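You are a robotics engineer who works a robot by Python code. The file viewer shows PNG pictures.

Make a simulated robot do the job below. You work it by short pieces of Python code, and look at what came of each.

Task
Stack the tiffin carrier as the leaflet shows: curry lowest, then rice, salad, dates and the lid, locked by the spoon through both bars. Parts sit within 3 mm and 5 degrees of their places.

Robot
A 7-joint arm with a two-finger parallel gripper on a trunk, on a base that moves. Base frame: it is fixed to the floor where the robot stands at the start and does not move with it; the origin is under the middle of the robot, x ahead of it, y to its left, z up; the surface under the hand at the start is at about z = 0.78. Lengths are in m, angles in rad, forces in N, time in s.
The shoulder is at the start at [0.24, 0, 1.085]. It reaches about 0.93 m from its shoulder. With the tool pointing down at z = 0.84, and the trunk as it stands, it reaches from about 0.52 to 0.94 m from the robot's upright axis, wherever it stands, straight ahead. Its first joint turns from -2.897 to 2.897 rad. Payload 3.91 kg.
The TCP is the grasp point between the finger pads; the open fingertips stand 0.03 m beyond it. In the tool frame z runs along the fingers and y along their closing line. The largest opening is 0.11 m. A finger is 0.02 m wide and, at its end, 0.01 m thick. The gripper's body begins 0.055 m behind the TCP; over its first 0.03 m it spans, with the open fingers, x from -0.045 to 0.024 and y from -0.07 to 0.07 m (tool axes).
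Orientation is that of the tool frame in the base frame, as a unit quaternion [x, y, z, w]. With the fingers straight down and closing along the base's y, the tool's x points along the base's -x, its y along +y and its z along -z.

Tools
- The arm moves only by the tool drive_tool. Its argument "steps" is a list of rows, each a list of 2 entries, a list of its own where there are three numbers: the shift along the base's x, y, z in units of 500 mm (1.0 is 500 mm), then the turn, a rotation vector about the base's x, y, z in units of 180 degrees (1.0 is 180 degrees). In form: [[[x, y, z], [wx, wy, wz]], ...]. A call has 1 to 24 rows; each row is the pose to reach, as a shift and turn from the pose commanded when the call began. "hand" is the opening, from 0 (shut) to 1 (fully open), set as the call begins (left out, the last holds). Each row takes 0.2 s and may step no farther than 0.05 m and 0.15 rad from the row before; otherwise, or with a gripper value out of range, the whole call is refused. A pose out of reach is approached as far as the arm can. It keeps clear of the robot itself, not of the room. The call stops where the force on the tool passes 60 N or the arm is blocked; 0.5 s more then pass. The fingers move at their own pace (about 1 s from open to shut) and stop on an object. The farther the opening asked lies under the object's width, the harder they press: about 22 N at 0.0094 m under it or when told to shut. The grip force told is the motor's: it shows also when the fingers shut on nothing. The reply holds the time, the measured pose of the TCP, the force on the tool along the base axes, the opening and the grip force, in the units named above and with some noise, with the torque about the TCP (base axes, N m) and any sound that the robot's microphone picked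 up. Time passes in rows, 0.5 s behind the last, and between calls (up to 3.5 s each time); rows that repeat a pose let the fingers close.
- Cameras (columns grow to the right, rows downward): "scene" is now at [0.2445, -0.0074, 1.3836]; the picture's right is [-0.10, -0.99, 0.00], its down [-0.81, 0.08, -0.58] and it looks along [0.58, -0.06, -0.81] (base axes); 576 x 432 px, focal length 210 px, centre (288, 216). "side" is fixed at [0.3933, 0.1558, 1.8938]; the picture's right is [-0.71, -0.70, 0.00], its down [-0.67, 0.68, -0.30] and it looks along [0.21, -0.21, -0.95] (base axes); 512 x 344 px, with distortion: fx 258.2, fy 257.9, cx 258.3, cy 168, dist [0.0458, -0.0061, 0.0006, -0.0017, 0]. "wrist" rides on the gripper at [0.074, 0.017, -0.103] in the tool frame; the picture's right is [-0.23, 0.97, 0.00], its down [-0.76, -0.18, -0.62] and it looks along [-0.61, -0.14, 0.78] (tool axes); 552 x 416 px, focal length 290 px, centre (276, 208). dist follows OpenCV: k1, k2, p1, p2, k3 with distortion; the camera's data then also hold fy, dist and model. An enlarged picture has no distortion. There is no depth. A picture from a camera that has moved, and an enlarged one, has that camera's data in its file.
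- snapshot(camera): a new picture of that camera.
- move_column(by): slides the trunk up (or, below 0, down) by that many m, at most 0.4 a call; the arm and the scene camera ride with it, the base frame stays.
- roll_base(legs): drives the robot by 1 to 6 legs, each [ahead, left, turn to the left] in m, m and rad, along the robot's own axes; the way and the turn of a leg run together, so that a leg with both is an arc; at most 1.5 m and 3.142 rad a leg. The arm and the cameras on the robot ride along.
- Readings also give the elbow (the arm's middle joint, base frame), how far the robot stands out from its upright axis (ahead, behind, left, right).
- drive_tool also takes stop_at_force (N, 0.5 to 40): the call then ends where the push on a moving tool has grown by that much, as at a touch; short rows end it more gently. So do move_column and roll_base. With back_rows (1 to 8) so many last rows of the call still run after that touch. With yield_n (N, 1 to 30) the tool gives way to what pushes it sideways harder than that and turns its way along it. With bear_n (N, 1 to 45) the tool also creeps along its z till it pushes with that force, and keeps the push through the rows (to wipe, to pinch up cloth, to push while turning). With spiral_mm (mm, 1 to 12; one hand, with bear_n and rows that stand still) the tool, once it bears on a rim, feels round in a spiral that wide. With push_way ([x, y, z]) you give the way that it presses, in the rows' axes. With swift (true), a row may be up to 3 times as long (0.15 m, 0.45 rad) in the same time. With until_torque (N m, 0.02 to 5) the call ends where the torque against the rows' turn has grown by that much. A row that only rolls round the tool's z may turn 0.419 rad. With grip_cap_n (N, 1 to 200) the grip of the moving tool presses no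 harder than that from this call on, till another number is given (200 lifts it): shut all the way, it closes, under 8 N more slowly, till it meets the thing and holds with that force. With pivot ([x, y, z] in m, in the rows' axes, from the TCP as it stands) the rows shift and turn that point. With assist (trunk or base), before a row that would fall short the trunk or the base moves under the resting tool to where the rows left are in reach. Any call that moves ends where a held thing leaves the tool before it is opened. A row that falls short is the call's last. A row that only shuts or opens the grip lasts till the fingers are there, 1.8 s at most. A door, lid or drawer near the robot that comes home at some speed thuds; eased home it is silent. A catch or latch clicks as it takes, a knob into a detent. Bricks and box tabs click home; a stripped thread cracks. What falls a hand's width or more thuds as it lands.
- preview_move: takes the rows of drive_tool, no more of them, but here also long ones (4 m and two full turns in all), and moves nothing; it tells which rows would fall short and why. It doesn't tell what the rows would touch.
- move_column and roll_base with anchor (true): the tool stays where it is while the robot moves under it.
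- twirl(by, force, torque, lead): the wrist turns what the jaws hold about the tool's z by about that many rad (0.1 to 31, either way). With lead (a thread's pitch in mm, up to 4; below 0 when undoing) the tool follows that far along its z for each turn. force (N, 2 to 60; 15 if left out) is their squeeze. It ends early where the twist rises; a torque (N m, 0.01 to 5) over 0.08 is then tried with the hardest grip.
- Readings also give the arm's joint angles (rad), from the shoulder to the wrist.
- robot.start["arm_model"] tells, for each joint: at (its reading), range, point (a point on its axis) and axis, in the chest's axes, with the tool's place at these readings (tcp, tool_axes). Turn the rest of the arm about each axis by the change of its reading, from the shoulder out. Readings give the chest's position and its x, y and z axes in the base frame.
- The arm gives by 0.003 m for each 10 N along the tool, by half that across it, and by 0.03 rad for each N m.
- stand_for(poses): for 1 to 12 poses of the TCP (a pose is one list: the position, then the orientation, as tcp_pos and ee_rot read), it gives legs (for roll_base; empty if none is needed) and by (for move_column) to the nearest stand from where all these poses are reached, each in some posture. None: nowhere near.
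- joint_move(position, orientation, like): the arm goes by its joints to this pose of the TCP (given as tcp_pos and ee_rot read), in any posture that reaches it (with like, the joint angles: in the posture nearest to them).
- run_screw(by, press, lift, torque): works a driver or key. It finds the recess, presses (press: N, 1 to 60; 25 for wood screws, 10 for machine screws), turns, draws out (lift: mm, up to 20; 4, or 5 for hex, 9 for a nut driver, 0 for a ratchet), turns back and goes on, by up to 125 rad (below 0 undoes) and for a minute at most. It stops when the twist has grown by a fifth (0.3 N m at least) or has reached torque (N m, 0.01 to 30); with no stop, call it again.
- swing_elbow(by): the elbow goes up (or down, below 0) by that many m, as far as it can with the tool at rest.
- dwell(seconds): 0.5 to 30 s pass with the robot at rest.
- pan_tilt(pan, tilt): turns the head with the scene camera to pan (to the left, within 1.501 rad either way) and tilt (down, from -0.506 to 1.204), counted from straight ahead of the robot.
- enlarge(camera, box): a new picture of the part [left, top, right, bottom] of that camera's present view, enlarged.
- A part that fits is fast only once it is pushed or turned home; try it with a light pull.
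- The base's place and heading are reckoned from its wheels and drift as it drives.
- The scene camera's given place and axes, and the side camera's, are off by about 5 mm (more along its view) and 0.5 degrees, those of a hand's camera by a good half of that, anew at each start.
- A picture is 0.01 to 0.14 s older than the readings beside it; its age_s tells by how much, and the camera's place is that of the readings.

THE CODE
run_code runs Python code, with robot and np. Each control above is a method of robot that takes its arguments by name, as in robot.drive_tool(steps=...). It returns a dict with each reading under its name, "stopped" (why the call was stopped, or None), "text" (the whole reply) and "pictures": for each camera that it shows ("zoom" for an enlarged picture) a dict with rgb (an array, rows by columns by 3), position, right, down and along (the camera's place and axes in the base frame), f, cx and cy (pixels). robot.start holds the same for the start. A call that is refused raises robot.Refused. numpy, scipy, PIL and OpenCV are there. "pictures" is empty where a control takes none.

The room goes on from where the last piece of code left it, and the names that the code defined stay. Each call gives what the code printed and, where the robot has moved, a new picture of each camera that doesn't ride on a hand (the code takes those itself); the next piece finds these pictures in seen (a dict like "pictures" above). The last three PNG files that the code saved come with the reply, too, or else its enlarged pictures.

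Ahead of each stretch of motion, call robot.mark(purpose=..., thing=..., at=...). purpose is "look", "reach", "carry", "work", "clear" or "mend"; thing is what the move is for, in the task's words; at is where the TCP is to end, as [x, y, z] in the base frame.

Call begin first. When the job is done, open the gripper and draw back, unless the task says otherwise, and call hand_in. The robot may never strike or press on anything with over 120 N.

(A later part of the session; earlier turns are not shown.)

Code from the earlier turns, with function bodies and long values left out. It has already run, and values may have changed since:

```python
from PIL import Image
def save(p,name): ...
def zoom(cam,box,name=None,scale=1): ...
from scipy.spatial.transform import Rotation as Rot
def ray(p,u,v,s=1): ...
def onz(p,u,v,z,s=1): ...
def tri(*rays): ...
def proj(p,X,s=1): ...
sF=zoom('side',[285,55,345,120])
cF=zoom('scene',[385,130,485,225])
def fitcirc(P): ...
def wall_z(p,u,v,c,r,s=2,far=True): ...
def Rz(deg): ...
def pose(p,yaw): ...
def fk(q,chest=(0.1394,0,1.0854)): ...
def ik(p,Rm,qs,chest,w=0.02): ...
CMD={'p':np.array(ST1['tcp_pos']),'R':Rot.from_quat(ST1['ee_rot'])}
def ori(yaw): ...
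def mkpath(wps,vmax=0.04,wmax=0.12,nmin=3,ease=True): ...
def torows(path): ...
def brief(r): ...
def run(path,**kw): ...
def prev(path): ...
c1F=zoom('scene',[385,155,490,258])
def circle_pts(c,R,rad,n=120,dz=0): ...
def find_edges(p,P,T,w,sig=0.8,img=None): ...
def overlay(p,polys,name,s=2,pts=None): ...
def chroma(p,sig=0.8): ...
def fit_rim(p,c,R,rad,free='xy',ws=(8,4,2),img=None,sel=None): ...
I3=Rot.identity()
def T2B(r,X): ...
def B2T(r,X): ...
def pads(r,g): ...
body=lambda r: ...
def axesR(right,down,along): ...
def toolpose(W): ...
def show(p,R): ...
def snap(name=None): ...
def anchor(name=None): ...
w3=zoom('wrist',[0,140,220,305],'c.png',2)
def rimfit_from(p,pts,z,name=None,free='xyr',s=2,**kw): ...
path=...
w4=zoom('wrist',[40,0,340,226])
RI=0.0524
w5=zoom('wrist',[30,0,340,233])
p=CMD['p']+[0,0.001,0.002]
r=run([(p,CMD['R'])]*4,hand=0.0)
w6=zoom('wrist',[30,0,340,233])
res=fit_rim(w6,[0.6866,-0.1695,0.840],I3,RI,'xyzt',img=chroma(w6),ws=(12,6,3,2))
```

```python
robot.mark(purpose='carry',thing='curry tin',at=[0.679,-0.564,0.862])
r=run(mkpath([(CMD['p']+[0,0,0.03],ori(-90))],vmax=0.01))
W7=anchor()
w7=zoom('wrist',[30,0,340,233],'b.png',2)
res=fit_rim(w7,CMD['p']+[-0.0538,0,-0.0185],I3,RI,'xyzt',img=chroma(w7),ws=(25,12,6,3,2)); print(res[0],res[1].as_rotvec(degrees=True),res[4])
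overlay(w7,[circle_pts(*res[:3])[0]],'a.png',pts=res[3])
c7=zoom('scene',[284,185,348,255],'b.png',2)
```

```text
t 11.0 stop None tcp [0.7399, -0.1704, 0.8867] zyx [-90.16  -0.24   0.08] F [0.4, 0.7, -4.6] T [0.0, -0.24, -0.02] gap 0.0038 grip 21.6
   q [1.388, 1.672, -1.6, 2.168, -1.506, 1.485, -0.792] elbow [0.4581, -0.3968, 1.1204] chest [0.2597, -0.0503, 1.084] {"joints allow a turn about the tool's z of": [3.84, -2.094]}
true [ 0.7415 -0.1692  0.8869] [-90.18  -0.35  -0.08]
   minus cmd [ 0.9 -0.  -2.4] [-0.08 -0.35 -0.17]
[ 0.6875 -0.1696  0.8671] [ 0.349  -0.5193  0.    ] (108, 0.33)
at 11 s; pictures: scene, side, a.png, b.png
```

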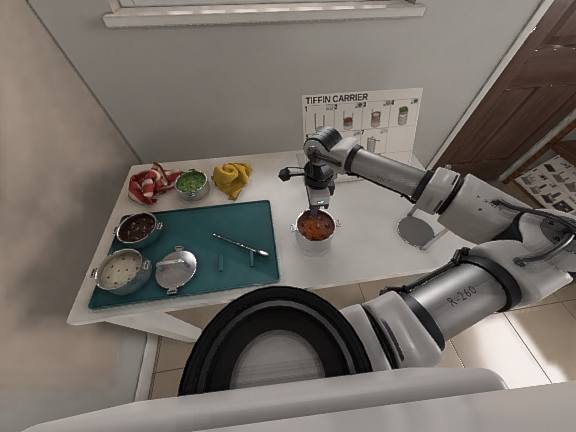

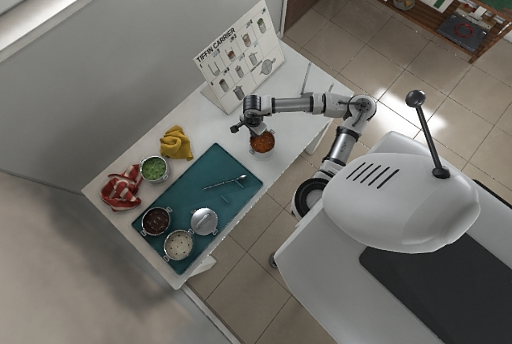

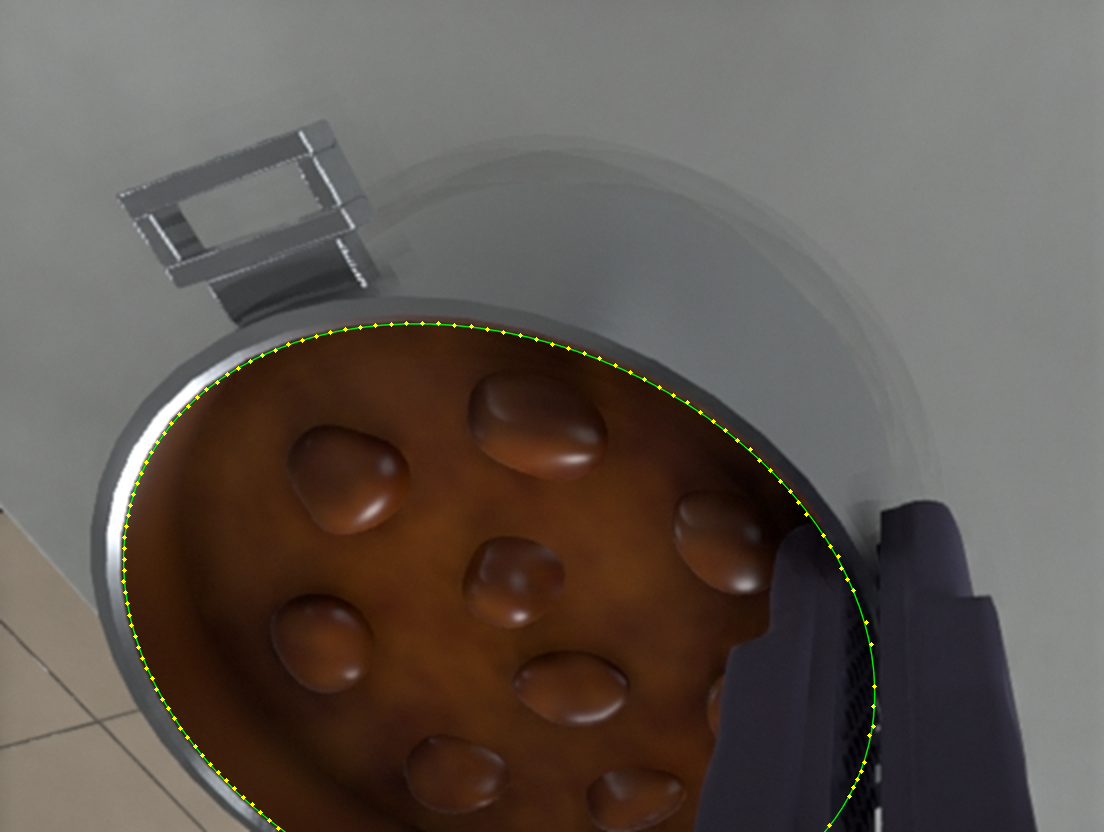

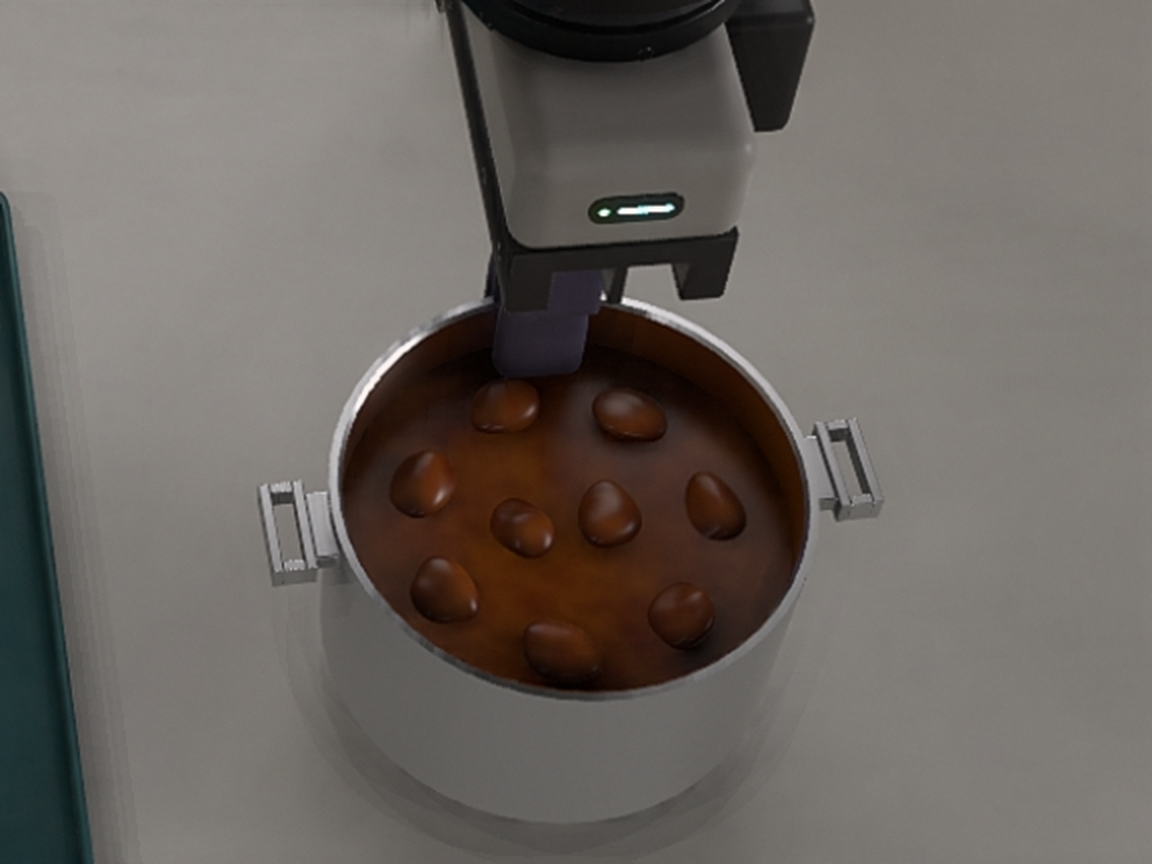

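```python
for nm,p,ft,nt,fb,nb in [('side',sF,(466,74),(703,302),(375,407),(566,606)),('sc0',cF,(659,68),(851,345),(343,541),(448,799)),('sc1',c1F,(675,84),(890,416),(344,507),(452,797))]:
    for z,a,b in ((1.008,ft,nt),(0.782,fb,nb)):
        A=onz(p,*a,z,2);B=onz(p,*b,z,2); d=A-B; print(nm,z,(A+B)/2,round(np.linalg.norm(d),4),round(np.degrees(np.arctan2(d[1],d[0])),2))
def tcp_for(c,yaw,off=0.054,dz=0.0198):
    R=ori(yaw); return np.array(c)+R.apply([0,off,0])+[0,0,dz],R
wps=[tcp_for([0.687,-0.19,0.95],-100),tcp_for([0.686,-0.28,1.06],-130),tcp_for([0.685,-0.39,1.098],-160),tcp_for([0.684,-0.507,1.098],-186.3)]
path=mkpath(wps,vmax=0.03,wmax=0.11); prev(path)
for p,R in path: show(p,R)
```

```text
side 1.008 [ 0.6879 -0.5068  1.008 ] 0.1309 -6.48
side 0.782 [ 0.6879 -0.5083  0.782 ] 0.1311 -7.27
sc0 1.008 [ 0.6879 -0.5211  1.008 ] 0.1346 -6.87
sc0 0.782 [ 0.6865 -0.5211  0.782 ] 0.1343 -7.75
sc1 1.008 [ 0.686  -0.5206  1.008 ] 0.1349 -6.5
sc1 0.782 [ 0.6841 -0.5193  0.782 ] 0.1346 -7.83
18 rows: every row is in reach
[ 0.7415 -0.1716  0.8979] [-91.37  -0.3   -0.07]
[ 0.7413 -0.1777  0.9194] [-93.77  -0.22  -0.06]
[ 0.7407 -0.1893  0.9496] [-97.36  -0.09  -0.03]
[ 0.7399 -0.2034  0.9767] [-101.6    0.    -0. ]
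[ 0.7384 -0.2221  1.0029] [-107.65    0.     -0.  ]
[ 0.7361 -0.2449  1.0282] [-113.71    0.     -0.  ]
[ 0.7331 -0.2702  1.051 ] [-119.76    0.     -0.  ]
[ 0.7298 -0.2966  1.0698] [-125.81    0.     -0.  ]
[ 0.7262 -0.3227  1.0836] [-132.09    0.     -0.  ]
[ 0.7217 -0.3498  1.0958] [-138.86    0.     -0.  ]
[ 0.7162 -0.3782  1.1065] [-145.64    0.     -0.  ]
[ 0.7102 -0.4075  1.1143] [-152.42    0.     -0.  ]
[ 0.7042 -0.4372  1.1178] [-159.19    0.     -0.  ]
[ 0.6981 -0.4671  1.1178] [-165.97    0.     -0.  ]
[ 0.6917 -0.4977  1.1178] [-172.75    0.     -0.  ]
[ 0.685  -0.5289  1.1178] [-179.52    0.     -0.  ]
[ 0.6804 -0.55    1.1178] [175.96   0.    -0.  ]
[ 0.6781 -0.5607  1.1178] [173.7   0.   -0. ]
at 11 s; pictures: scene, side
```

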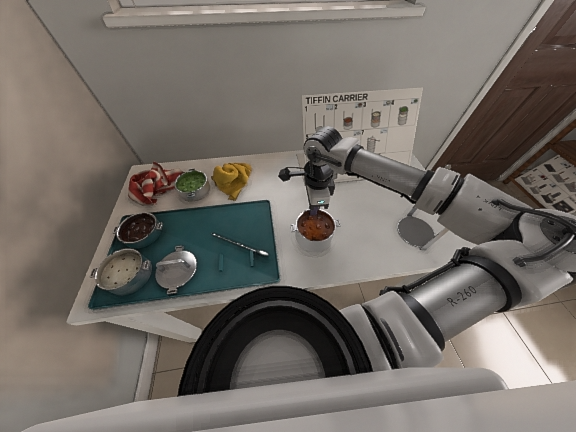

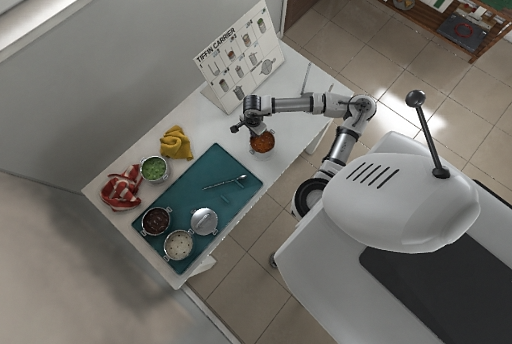

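```python
wps[-1]=tcp_for([0.685,-0.507,1.098],-187)
path=mkpath(wps,vmax=0.028,wmax=0.10)
r=run(path)
W8=anchor('a.png')
w8=zoom('wrist',[30,0,340,233],'b.png',2)
res=fit_rim(w8,CMD['p']+CMD['R'].apply([0,-0.054,0.0198]),I3,RI,'xyzt',img=chroma(w8),ws=(25,12,6,3,2)); print(res[0],res[1].as_rotvec(degrees=True),res[4]); print(CMD['R'].inv().apply(res[0]-CMD['p']))
s8=zoom('side',[285,40,365,125],'c.png',2)
```

```text
t 15.5 stop None tcp [0.6757, -0.561, 1.1168] zyx [173.35  -0.11  -0.01] F [-0.8, 0.2, -4.3] T [-0.23, 0.03, 0.02] gap 0.0038 grip 22.3
   q [1.62, 1.962, -1.478, 1.122, -1.251, 1.813, -0.323] elbow [0.3759, -0.384, 1.2235] chest [0.2597, -0.0504, 1.084] {"joints allow a turn about the tool's z of": [0.175, -2.618]}
true [ 0.6763 -0.559   1.1173] [173.23  -0.01  -0.22]
   minus cmd [-2.2  1.6 -0.5] [-0.22 -0.01  0.23]
[ 0.6821 -0.5057  1.0984] [-0.7499 -0.1764  0.    ] (103, 0.31)
[-0.0005 -0.0537  0.0187]
at 16 s; pictures: scene, side, a.png, b.png, c.png
```

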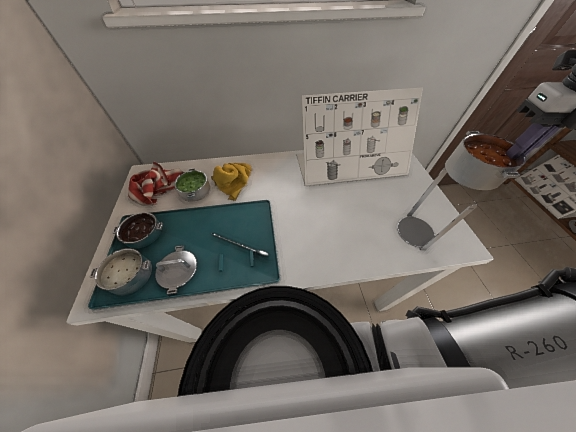

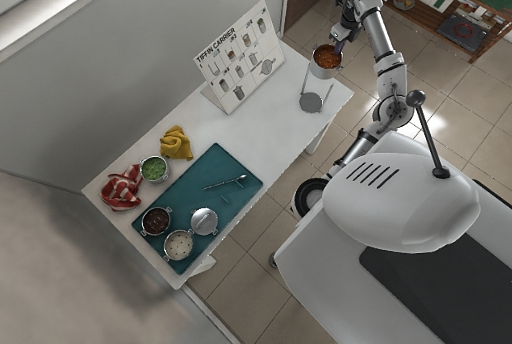

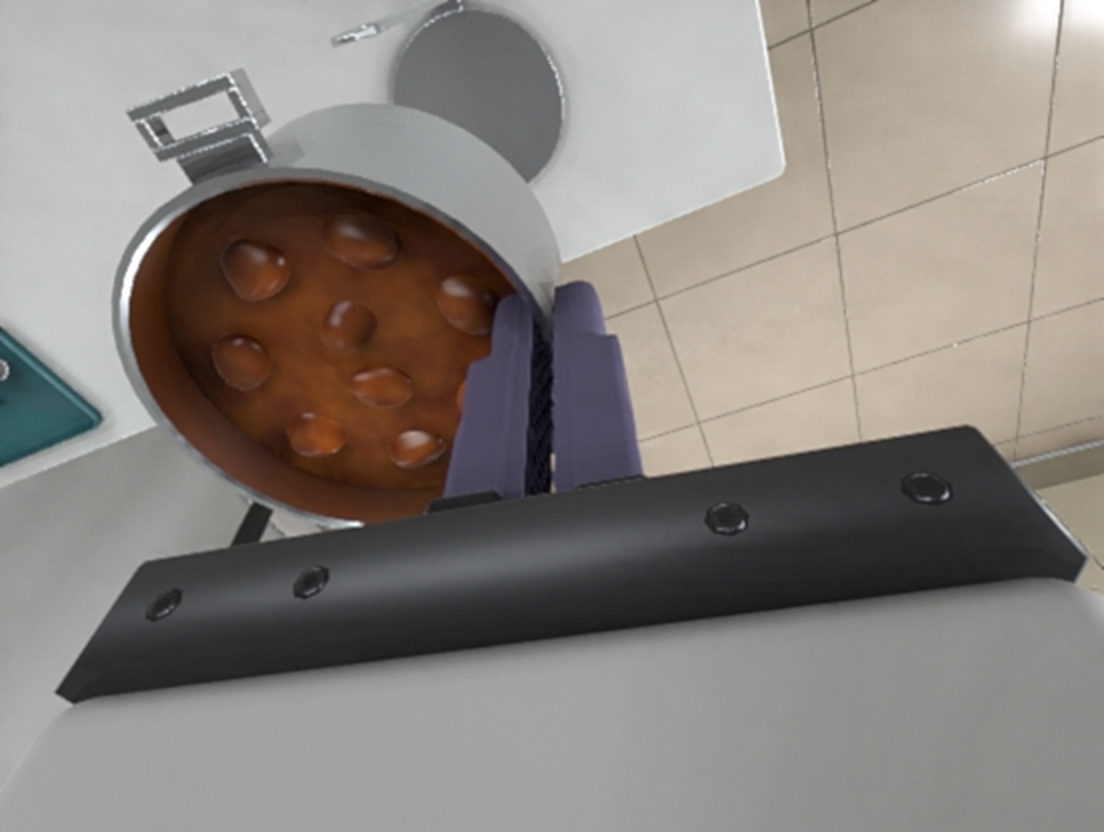

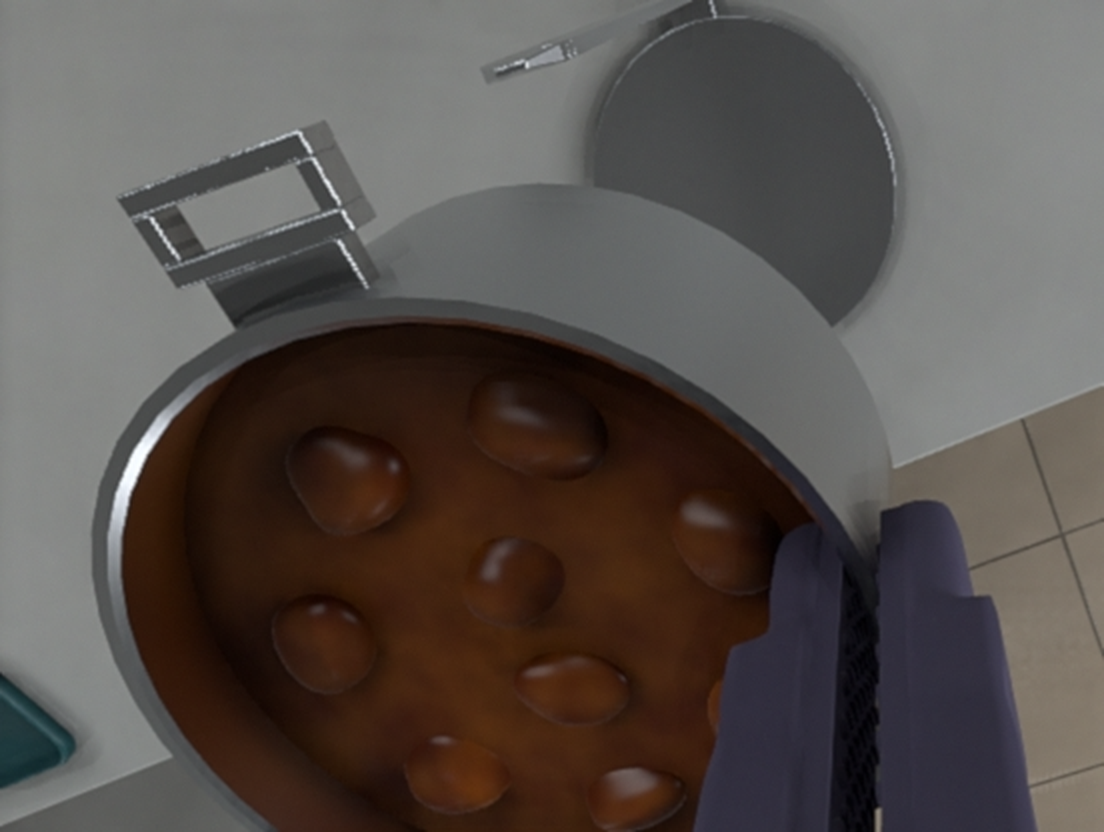

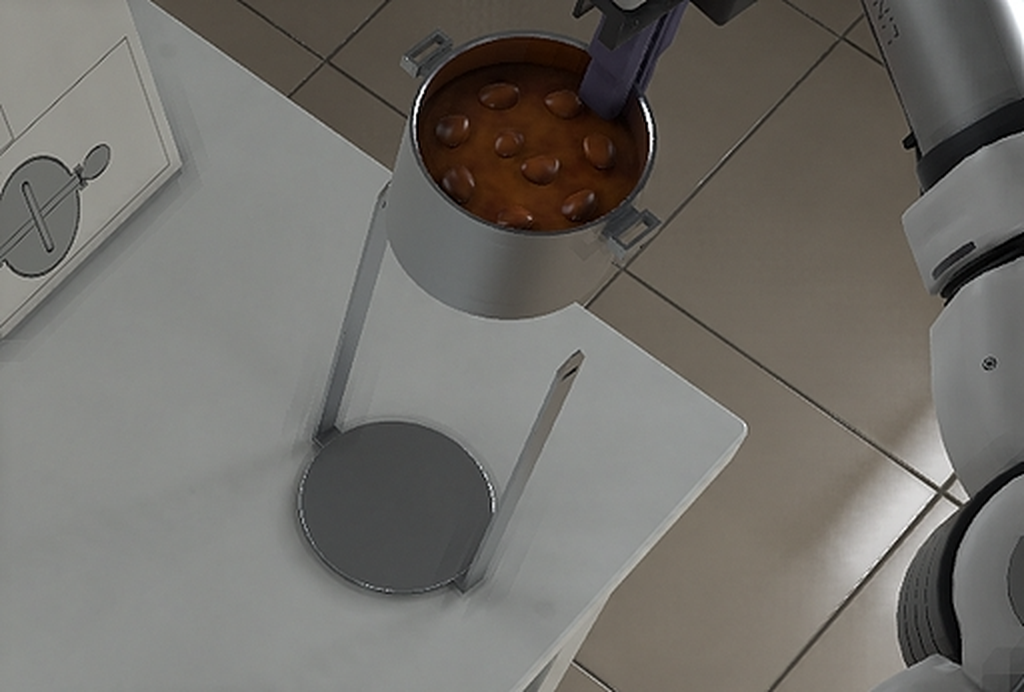

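```python
w8b=zoom('wrist',[155,0,245,45],'a.png',2)
w8d=zoom('wrist',[185,0,295,100],'b.png',2)
lf2=zoom('scene',[362,150,408,180],'c.png',2)
w8e=zoom('wrist',[55,20,150,100]); c8=zoom('scene',[385,120,535,260])
```

```text
at 16 s; pictures: a.png, b.png, c.png
```

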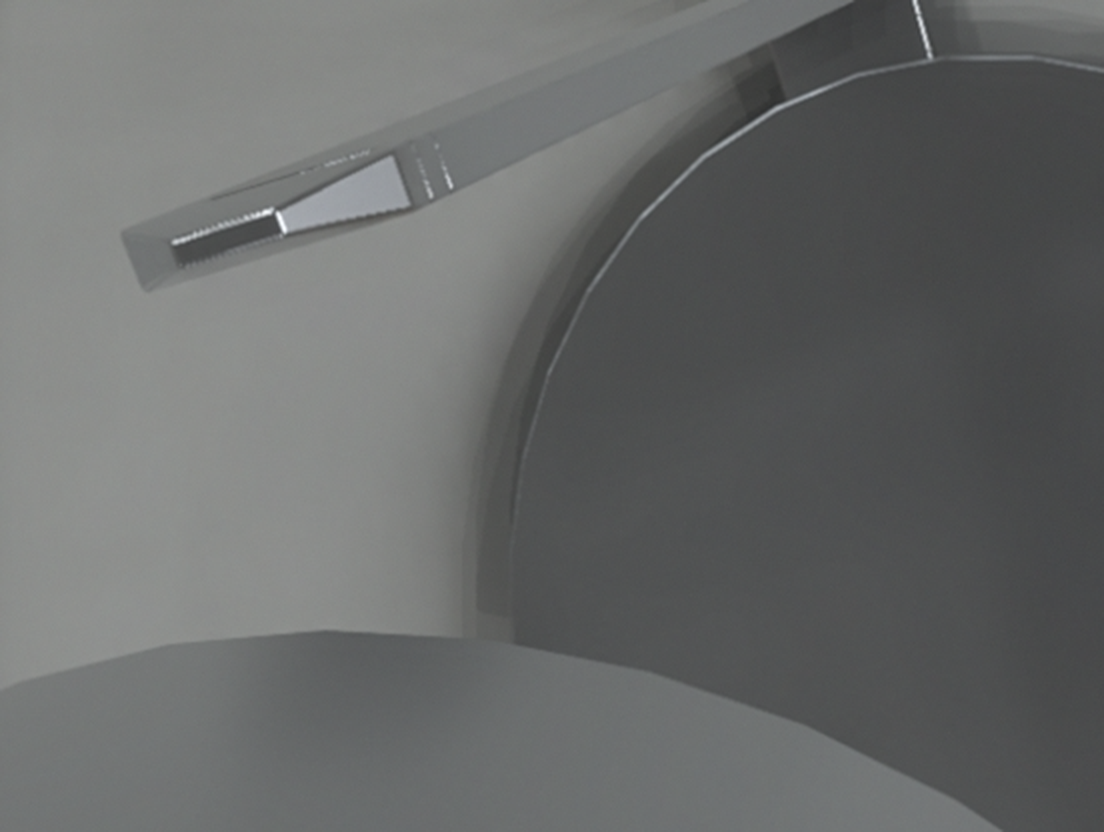

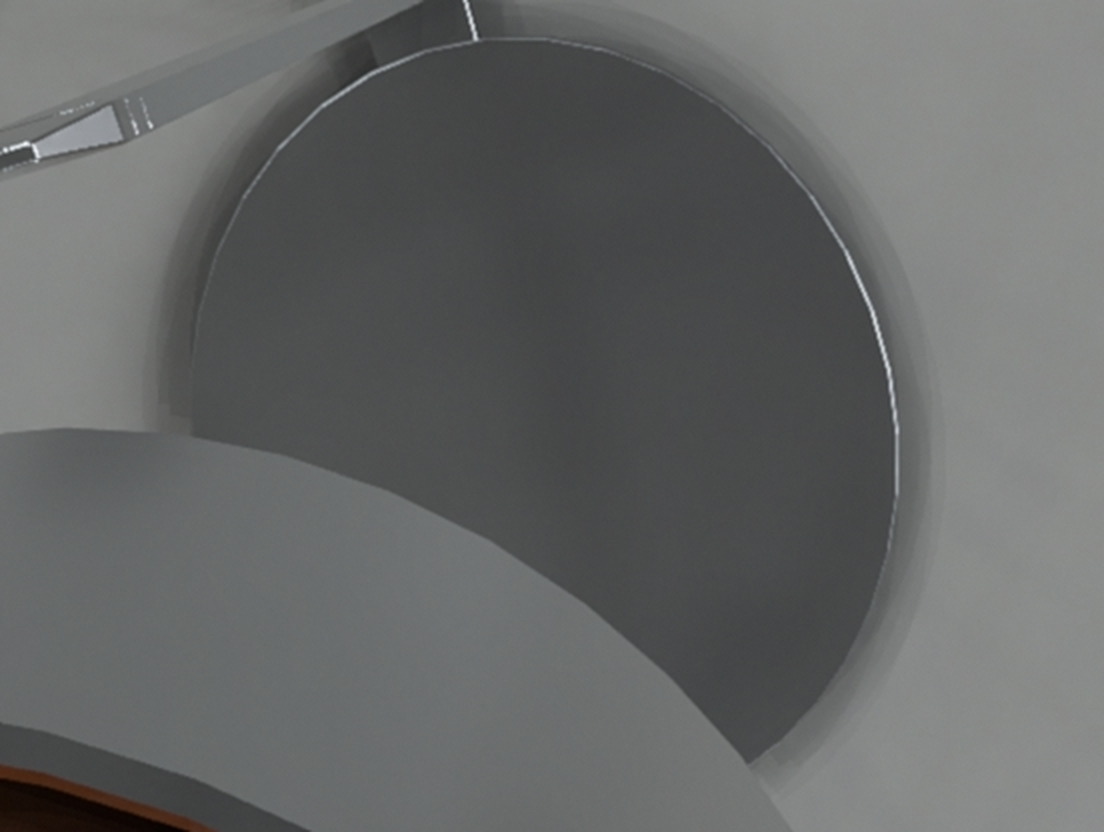

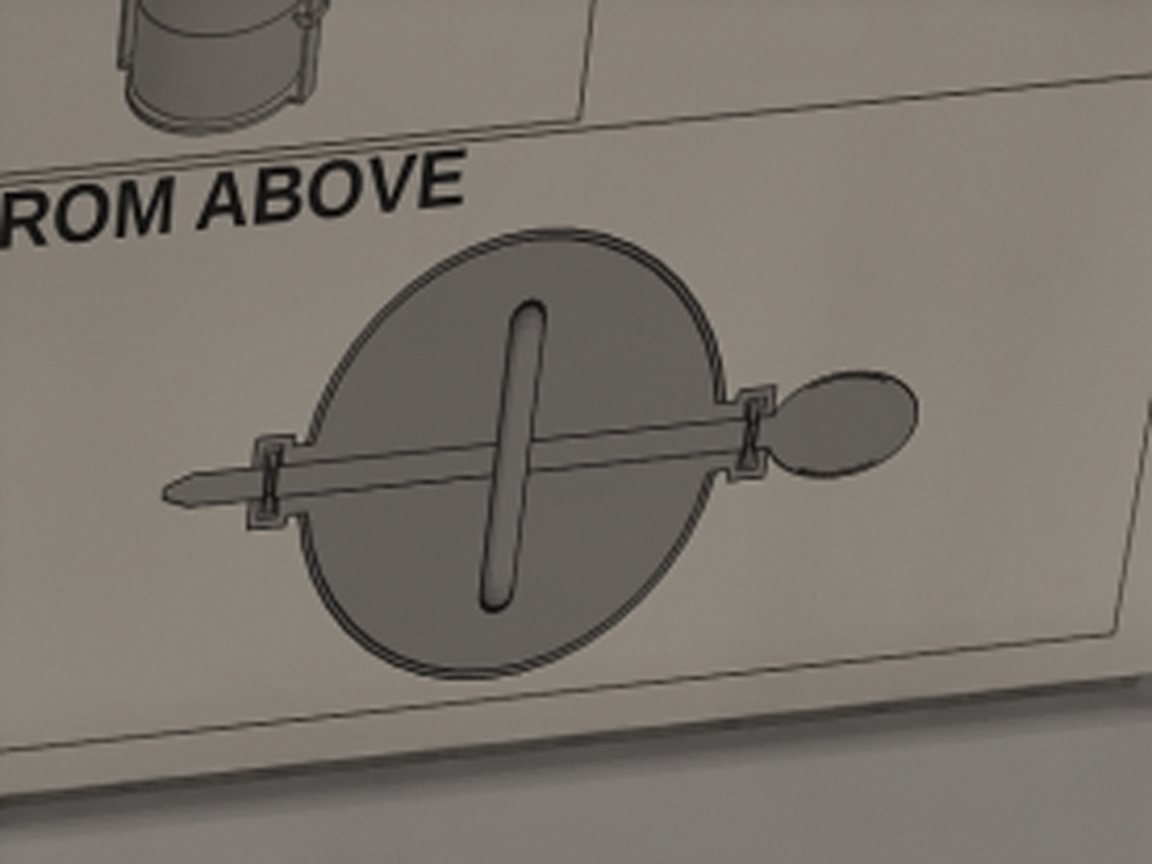

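```python
disc=[(193,400),(245,196),(378,68),(520,38),(720,106),(848,252),(897,460),(872,610),(760,757)]
for z in (0.780,0.784): print(z,fitcirc([onz(w8d,*q,z,2) for q in disc]))
for z in (1.000,1.004,1.008,1.012):
    P=np.array([onz(w8b,*q,z,2) for q in [(173,243),(277,208),(286,236),(182,268)]]); print(z,P.mean(0),np.linalg.norm(P-np.roll(P,1,0),axis=1))
    P=np.array([onz(w8b,*q,z-0.008,2) for q in [(121,234),(396,153),(413,206),(148,292)]]); print('   sh',P.mean(0),np.linalg.norm(P-np.roll(P,1,0),axis=1),np.degrees(np.arctan2(*((P[1]-P[0]+P[2]-P[3])[[1,0]]))))
print('tab',onz(w8b,931,56,0.784,2),onz(w8b,787,101,0.784,2),onz(w8b,914,0,0.784,2))
Image.fromarray(w8e['rgb']).resize((1104,832),Image.LANCZOS).save('a.png')
Image.fromarray(c8['rgb']).resize((1152,864),Image.LANCZOS).save('b.png')
```

```text
0.78 (array([ 0.6854, -0.5105,  0.0576]), array([-0.0001,  0.0001,  0.0002, -0.0001, -0.0002,  0.0001, -0.0002,  0.0003, -0.0001]))
0.784 (array([ 0.6859, -0.5111,  0.0571]), array([-0.0001,  0.0001,  0.0002, -0.0001, -0.0002,  0.0001, -0.0002,  0.0003, -0.0001]))
1.0 [ 0.75   -0.5165  1.    ] [0.0011 0.0059 0.0012 0.0059]
   sh [ 0.75   -0.5164  0.992 ] [0.0028 0.016  0.0024 0.0157] -96.02932039492894
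1.004 [ 0.7499 -0.5177  1.004 ] [0.0011 0.0058 0.0012 0.0058]
   sh [ 0.75   -0.5176  0.996 ] [0.0027 0.0157 0.0024 0.0154] -96.02932039492893
1.008 [ 0.7499 -0.5189  1.008 ] [0.0011 0.0057 0.0012 0.0057]
   sh [ 0.7499 -0.5188  1.    ] [0.0027 0.0154 0.0023 0.0151] -96.02932039492913
1.012 [ 0.7498 -0.5202  1.012 ] [0.0011 0.0056 0.0012 0.0056]
   sh [ 0.7499 -0.52    1.004 ] [0.0026 0.0151 0.0023 0.0148] -96.02932039492913
tab [ 0.7416 -0.5247  0.784 ] [ 0.7432 -0.5094  0.784 ] [ 0.7463 -0.5251  0.784 ]
at 16 s; pictures: a.png, b.png
```

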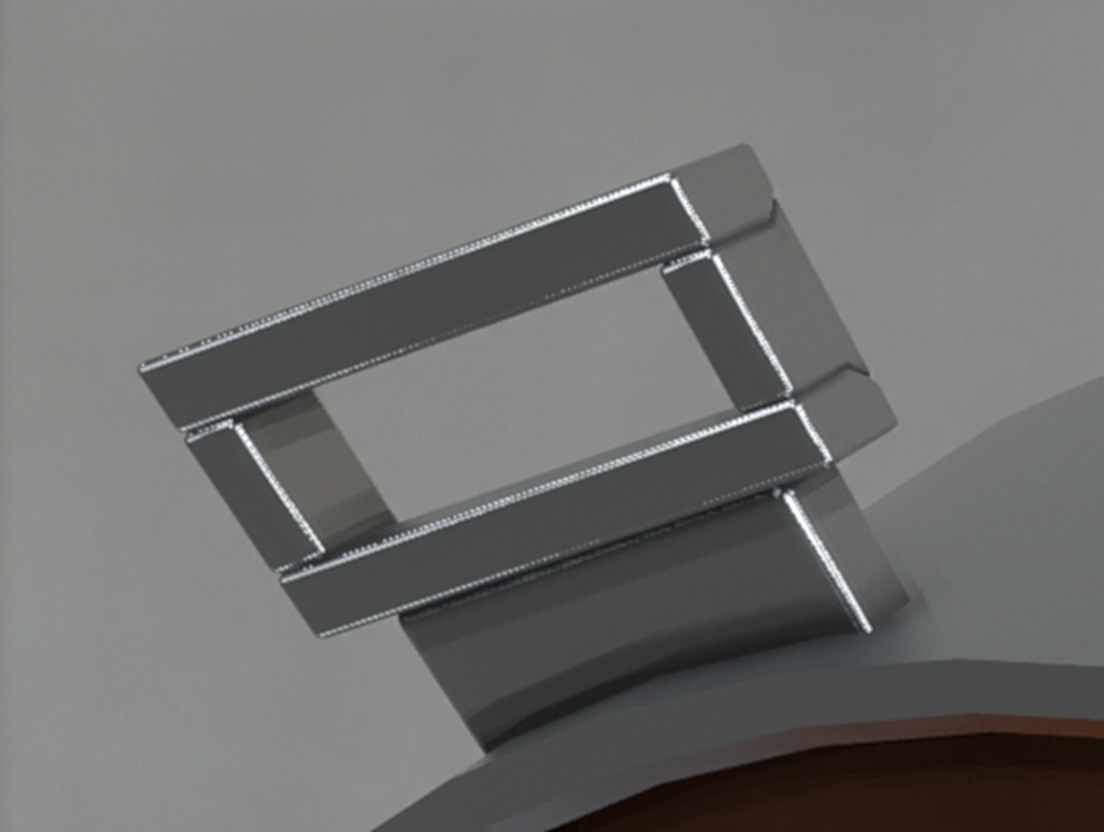

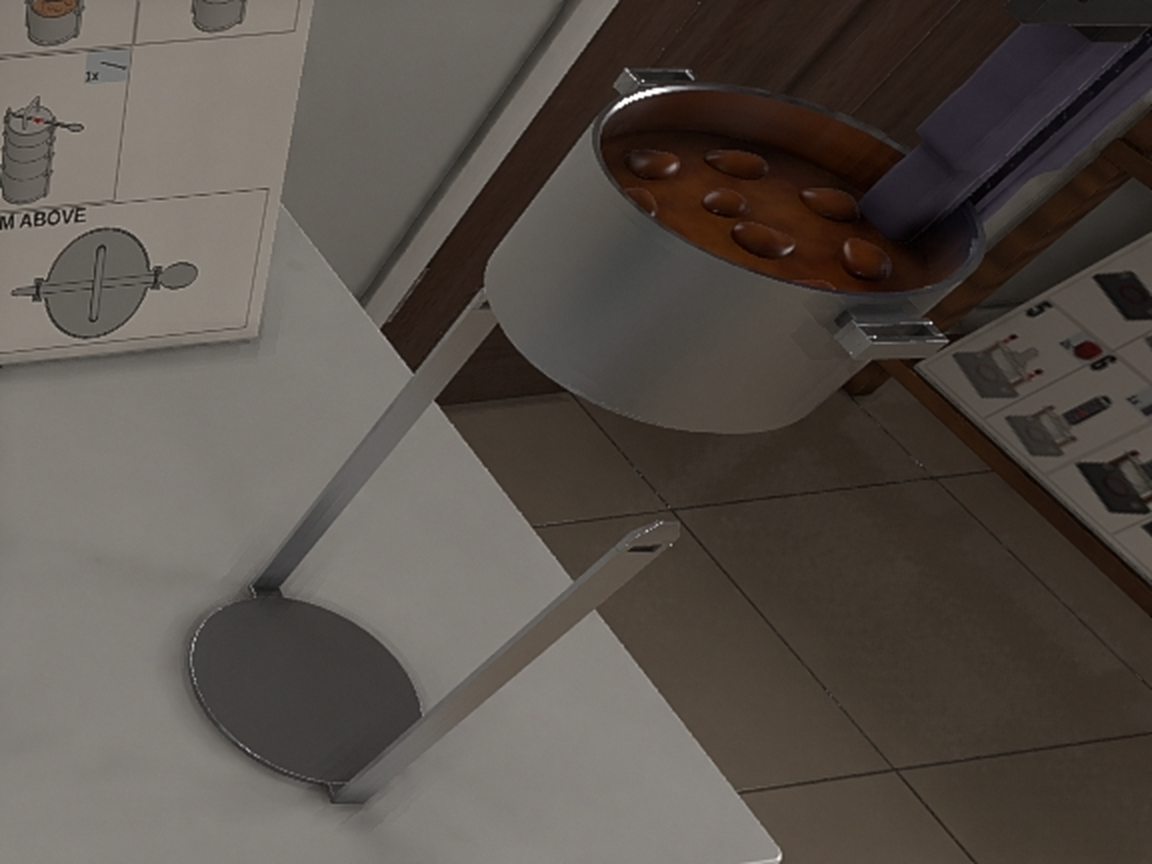

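```python
E3=[(58,226),(243,182),(307,253),(127,296)]; E4=[(225,148),(394,93),(434,180),(271,226)]
P=np.array([tri(ray(w3,*a,2),ray(w4,*b,2))[0] for a,b in zip(E3,E4)]); print(P,P.mean(0),np.linalg.norm(P-np.roll(P,1,0),axis=1))
ear_o=[(138,367),(672,173),(831,465),(320,638)]; ear_i=[(234,422),(662,268),(745,411),(324,557)]
print(res[0])
for z in (1.0984-0.002,1.0984-0.004):
  for pts in (ear_o,ear_i):
    P=np.array([onz(w8e,*q,z,2) for q in pts]); d=P.mean(0)-res[0]; print(z,P.mean(0),np.linalg.norm(P-np.roll(P,1,0),axis=1),np.degrees(np.arctan2(*((P[1]-P[0]+P[2]-P[3])[[1,0]]))),np.hypot(*d[:2]),np.degrees(np.arctan2(d[1],d[0])))
# scene & side: ears vs tips
for nm,p,fe,ne,nt in [('scene',c8,(660,74),(897,329),(668,523)),('side',s8,(429,47),(637,227),(579,352))]:
    for z in (1.095,):
        A=onz(p,*fe,z,2);B=onz(p,*ne,z,2); d=A-B; print(nm,A,B,round(np.linalg.norm(d),4),round(np.degrees(np.arctan2(d[1],d[0])),2),'near tip',onz(p,*nt,1.006,2))
print(tri(ray(c8,660,74,2),ray(s8,429,47,2)),tri(ray(c8,897,329,2),ray(s8,637,227,2)),tri(ray(c8,668,523,2),ray(s8,579,352,2)),tri(ray(c1F,675,84,2),ray(sF,466,74,2)))
```

```text
[[ 0.6734 -0.0994  0.8365]
 [ 0.6972 -0.0989  0.837 ]
 [ 0.6972 -0.1086  0.8365]
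 [ 0.6743 -0.1088  0.8372]] [ 0.6855 -0.1039  0.8368] [0.0094 0.0238 0.0098 0.0229]
[ 0.6821 -0.5057  1.0984]
1.0964 [ 0.7477 -0.5107  1.0964] [0.0099 0.0228 0.0099 0.0227] -94.03003615543253 0.06578153446577398 -4.357802999786102
1.0964 [ 0.7477 -0.5107  1.0964] [0.0049 0.0185 0.0049 0.0185] -93.92602495933514 0.0657608618373413 -4.374171441909552
1.0944 [ 0.7477 -0.5095  1.0944] [0.0101 0.0231 0.0101 0.023 ] -94.0300361554326 0.06570196230201107 -3.3263410668621165
1.0944 [ 0.7477 -0.5095  1.0944] [0.005  0.0188 0.005  0.0188] -93.9260249593348 0.06568061676012037 -3.3426606046697915
scene [ 0.7659 -0.5376  1.095 ] [ 0.6262 -0.527   1.095 ] 0.1401 -4.34 near tip [ 0.6197 -0.5135  1.006 ]
side [ 0.754  -0.5131  1.095 ] [ 0.6229 -0.5038  1.095 ] 0.1314 -4.1 near tip [ 0.6226 -0.5011  1.006 ]
(array([ 0.7444, -0.5047,  1.111 ]), [0.005, 0.005]) (array([ 0.6145, -0.4953,  1.1108]), [0.0057, 0.0057]) (array([ 0.6176, -0.5003,  1.0128]), [0.005, 0.005]) (array([ 0.7482, -0.5149,  1.0138]), [0.0052, 0.0052])
at 16 s; pictures: none, as the robot has not moved
```

```python
def inhand(ear,yaw,tilt):
    """tin frame: origin at camera-side ear slot top centre; x along ears axis; returns pose in tool"""
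    Rt=Rot.from_rotvec([tilt[0],tilt[1],0],degrees=True)*Rz(yaw)
    return CMD['R'].inv().apply(np.array(ear)-CMD['p']),CMD['R'].inv()*Rt
def tool_for(H,ear,yaw):
    R=Rz(yaw)*H[1].inv(); return np.array(ear)-R.apply(H[0]),R
H=inhand([0.7477,-0.5099,1.095],-3.95,(-0.82,0.13)); print(H[0])
FY=-6.3
tp=tool_for(H,[0.7500,-0.5165,1.0115],FY); show(*tp)
mid=tool_for(H,[0.7498,-0.5160,1.06],FY)
r=run(mkpath([mid,tp],vmax=0.02))
W9=anchor()
w9e=zoom('wrist',[55,10,165,93],'a.png',2)
c9=zoom('scene',[425,150,505,225],'b.png',2)
s9=zoom('side',[298,55,346,95],'c.png',2)
```

```text
[ 0.0651 -0.0572  0.0221]
[ 0.6765 -0.5629  1.0329] [170.88  -0.16   0.6 ]
t 17.3 stop None tcp [0.676, -0.5672, 1.0344] zyx [170.71  -0.52   0.76] F [0.3, 0.0, -4.3] T [-0.23, 0.05, 0.01] gap 0.0038 grip 22.0
   q [1.663, 1.854, -1.534, 1.232, -1.299, 1.693, -0.246] elbow [0.3612, -0.3985, 1.1841] chest [0.2597, -0.0504, 1.0841] {"joints allow a turn about the tool's z of": [2.094, -2.618]}
true [ 0.6758 -0.5672  1.0343] [170.78  -0.56   0.74]
   minus cmd [-0.7 -4.3  1.4] [ 0.14 -0.4  -0.11]
at 17 s; pictures: scene, side, a.png, b.png, c.png
```

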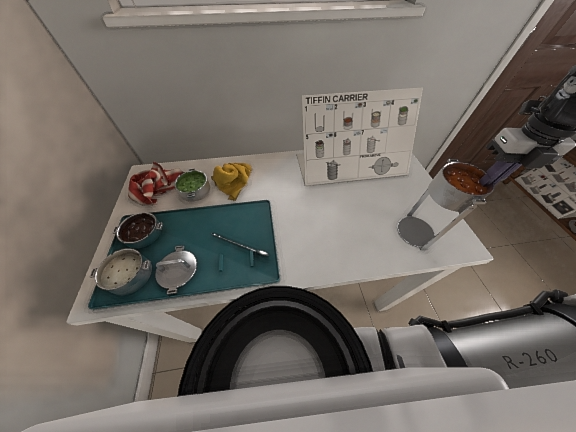

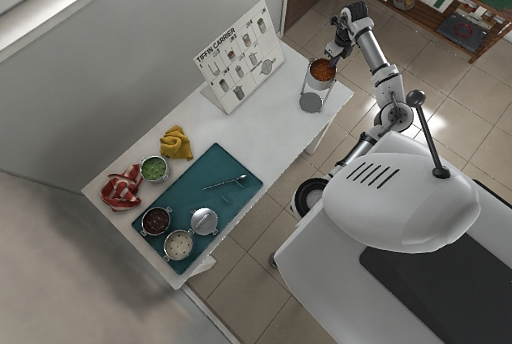

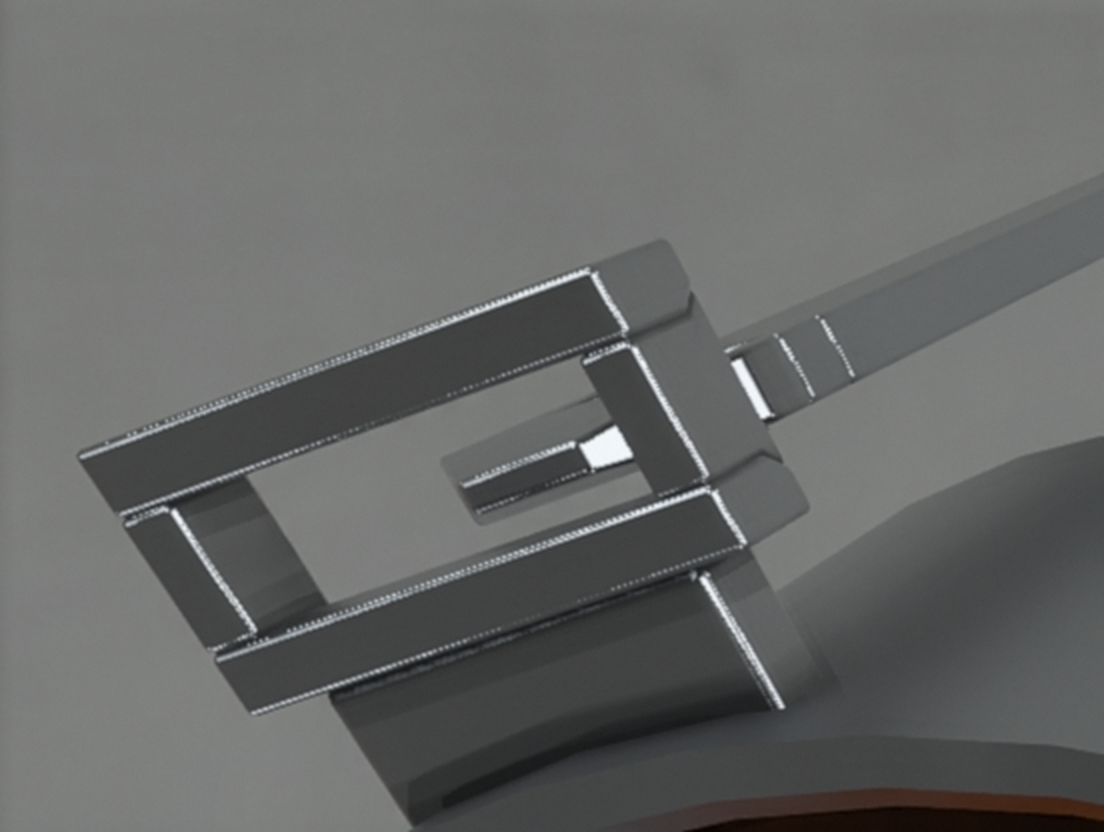

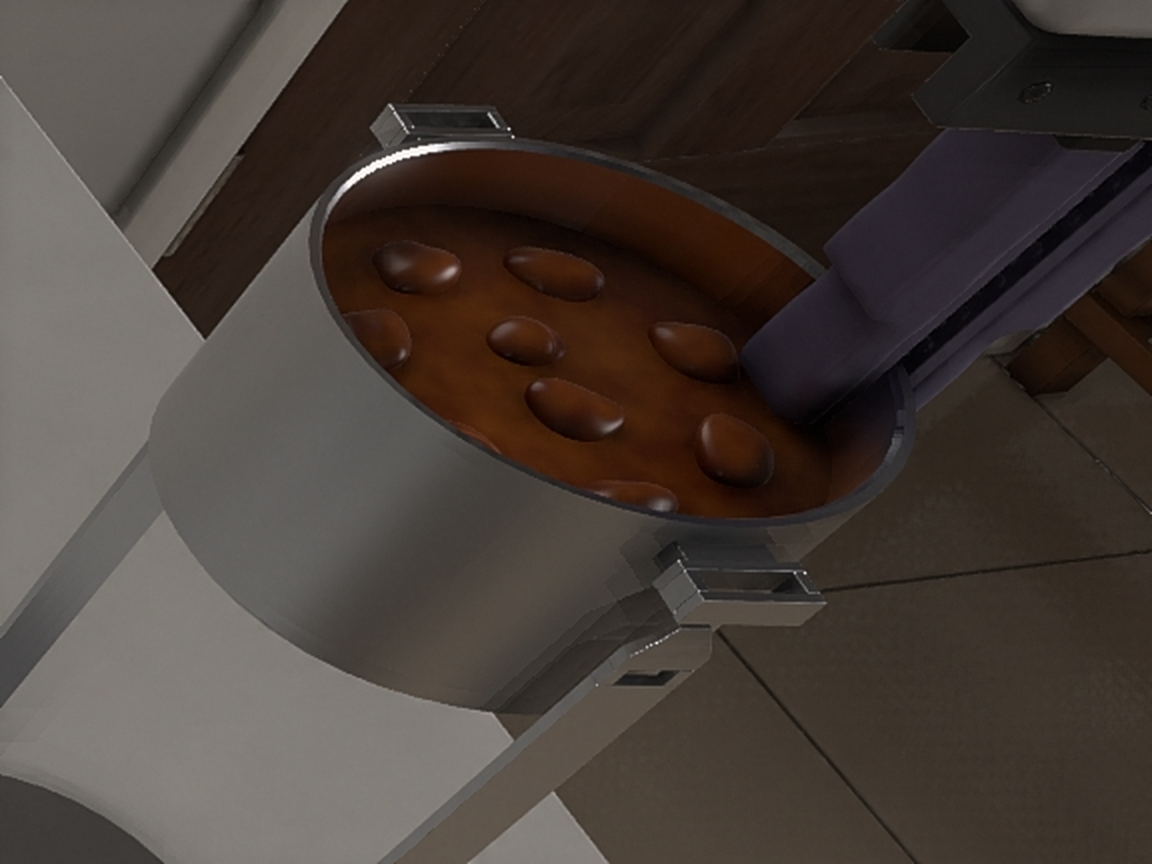

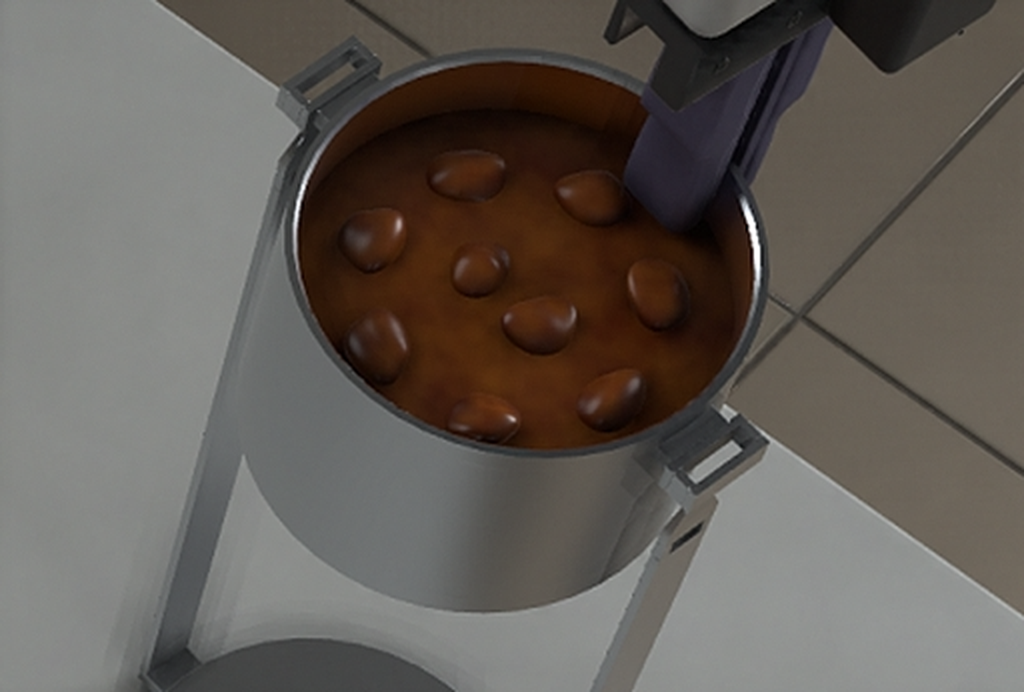

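```python
T8=[(173,243),(277,208),(286,236),(182,268)]; T9=[(460,486),(576,443),(591,470),(476,514)]
for a,b in zip(T8,T9): print(tri(ray(w8b,*a,2),ray(w9e,*b,2)))
for z in (0.996,0.998,1.0,1.002):
    P=np.array([onz(w9e,*q,z,2) for q in T9]); Q=np.array([onz(w8b,*q,z,2) for q in T8]); print(z,P.mean(0),np.linalg.norm(P-np.roll(P,1,0),axis=1),Q.mean(0),np.linalg.norm(Q-np.roll(Q,1,0),axis=1))
def earnow(H): 
    e=CMD['p']+CMD['R'].apply(H[0]); R=CMD['R']*H[1]; return e,R
e,R=earnow(H); print('ear',e,'other',e+R.apply([-0.1314,0,0]),R.as_euler('zyx',degrees=True))
P=np.array([onz(w9e,*q,e[2],2) for q in [(78,456),(592,267),(747,546),(252,715)]]); print(P.mean(0),np.linalg.norm(P-np.roll(P,1,0),axis=1))
# near ear vs near tip in scene/side
zt=1.0
for nm,p,ne,nt,fe in [('scene',c9,(755,580),(694,627),(452,120)),('side',s9,(727,452),(710,496),(329,71))]:
    a=onz(p,*ne,1.012,2); f=onz(p,*fe,1.012,2); print(nm,'ear-tip',a-onz(p,*nt,zt,2),np.degrees(np.arctan2(*(f-a)[[1,0]])))
print(tri(ray(c9,755,580,2),ray(s9,727,452,2)),tri(ray(c9,694,627,2),ray(s9,710,496,2)))
```

```text
(array([ 0.7504, -0.5121,  0.9955]), [0.0005, 0.0005])
(array([ 0.7498, -0.5181,  0.9954]), [0.0005, 0.0005])
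(array([ 0.7486, -0.5178,  0.9952]), [0.0005, 0.0005])
(array([ 0.7492, -0.5119,  0.9955]), [0.0005, 0.0005])
0.996 [ 0.749  -0.5153  0.996 ] [0.0012 0.0061 0.0011 0.0061] [ 0.75   -0.5152  0.996 ] [0.0011 0.0061 0.0013 0.006 ]
0.998 [ 0.749  -0.5165  0.998 ] [0.0012 0.006  0.0011 0.006 ] [ 0.75   -0.5158  0.998 ] [0.0011 0.006  0.0013 0.006 ]
1.0 [ 0.7489 -0.5176  1.    ] [0.0011 0.0059 0.0011 0.0059] [ 0.75   -0.5165  1.    ] [0.0011 0.0059 0.0012 0.0059]
1.002 [ 0.7488 -0.5188  1.002 ] [0.0011 0.0058 0.0011 0.0058] [ 0.7499 -0.5171  1.002 ] [0.0011 0.0059 0.0012 0.0059]
ear [ 0.7495 -0.5209  1.0135] other [ 0.6189 -0.5062  1.0126] [-6.409  -0.3964  0.1385]
[ 0.7495 -0.5208  1.0135] [0.0099 0.0233 0.01   0.0233]
scene ear-tip [ 0.0018 -0.0048  0.012 ] -7.295522377759719
side ear-tip [ 0.0017 -0.0029  0.012 ] -6.475622106231303
(array([ 0.6163, -0.4988,  1.0302]), [0.0052, 0.0052]) (array([ 0.6153, -0.4965,  1.0173]), [0.0048, 0.0048])
at 17 s; pictures: none, as the robot has not moved
```

```python
p=CMD['p'].copy(); R=Rot.from_rotvec([0,0.25,0],degrees=True)*CMD['R']
path=[(p+[-0.0004,0.002,-0.003],R),(p+[-0.0006,0.003,-0.008],R),(p+[-0.0006,0.003,-0.013],R),(p+[-0.0006,0.003,-0.017],R)]
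r=run(path,stop_at_force=5)
W10=anchor()
w10e=zoom('wrist',[55,10,165,93],'a.png',2)
c10=zoom('scene',[425,160,497,225],'b.png',2)
s10=zoom('side',[298,55,346,95],'c.png',2)
e,R=earnow(H); print('ear',e,'other',e+R.apply([-0.1314,0,0]),R.as_euler('zyx',degrees=True))
```

```text
t 18.9 stop None tcp [0.6748, -0.5645, 1.0168] zyx [170.82   0.03   1.04] F [0.8, -1.5, -4.3] T [-0.27, 0.03, 0.02] gap 0.0038 grip 22.2
   q [1.67, 1.833, -1.55, 1.265, -1.311, 1.674, -0.229] elbow [0.3598, -0.3999, 1.1784] chest [0.2597, -0.0504, 1.084] {"joints allow a turn about the tool's z of": [2.443, -2.793]}
true [ 0.6748 -0.5627  1.0164] [170.78  -0.1    0.91]
   minus cmd [-0.4  1.5 -0.9] [0.18 0.21 0.01]
ear [ 0.7483 -0.5163  0.9951] other [ 0.6177 -0.5016  0.9953] [-6.4035  0.0646  0.3165]
at 19 s; pictures: scene, side, a.png, b.png, c.png
```

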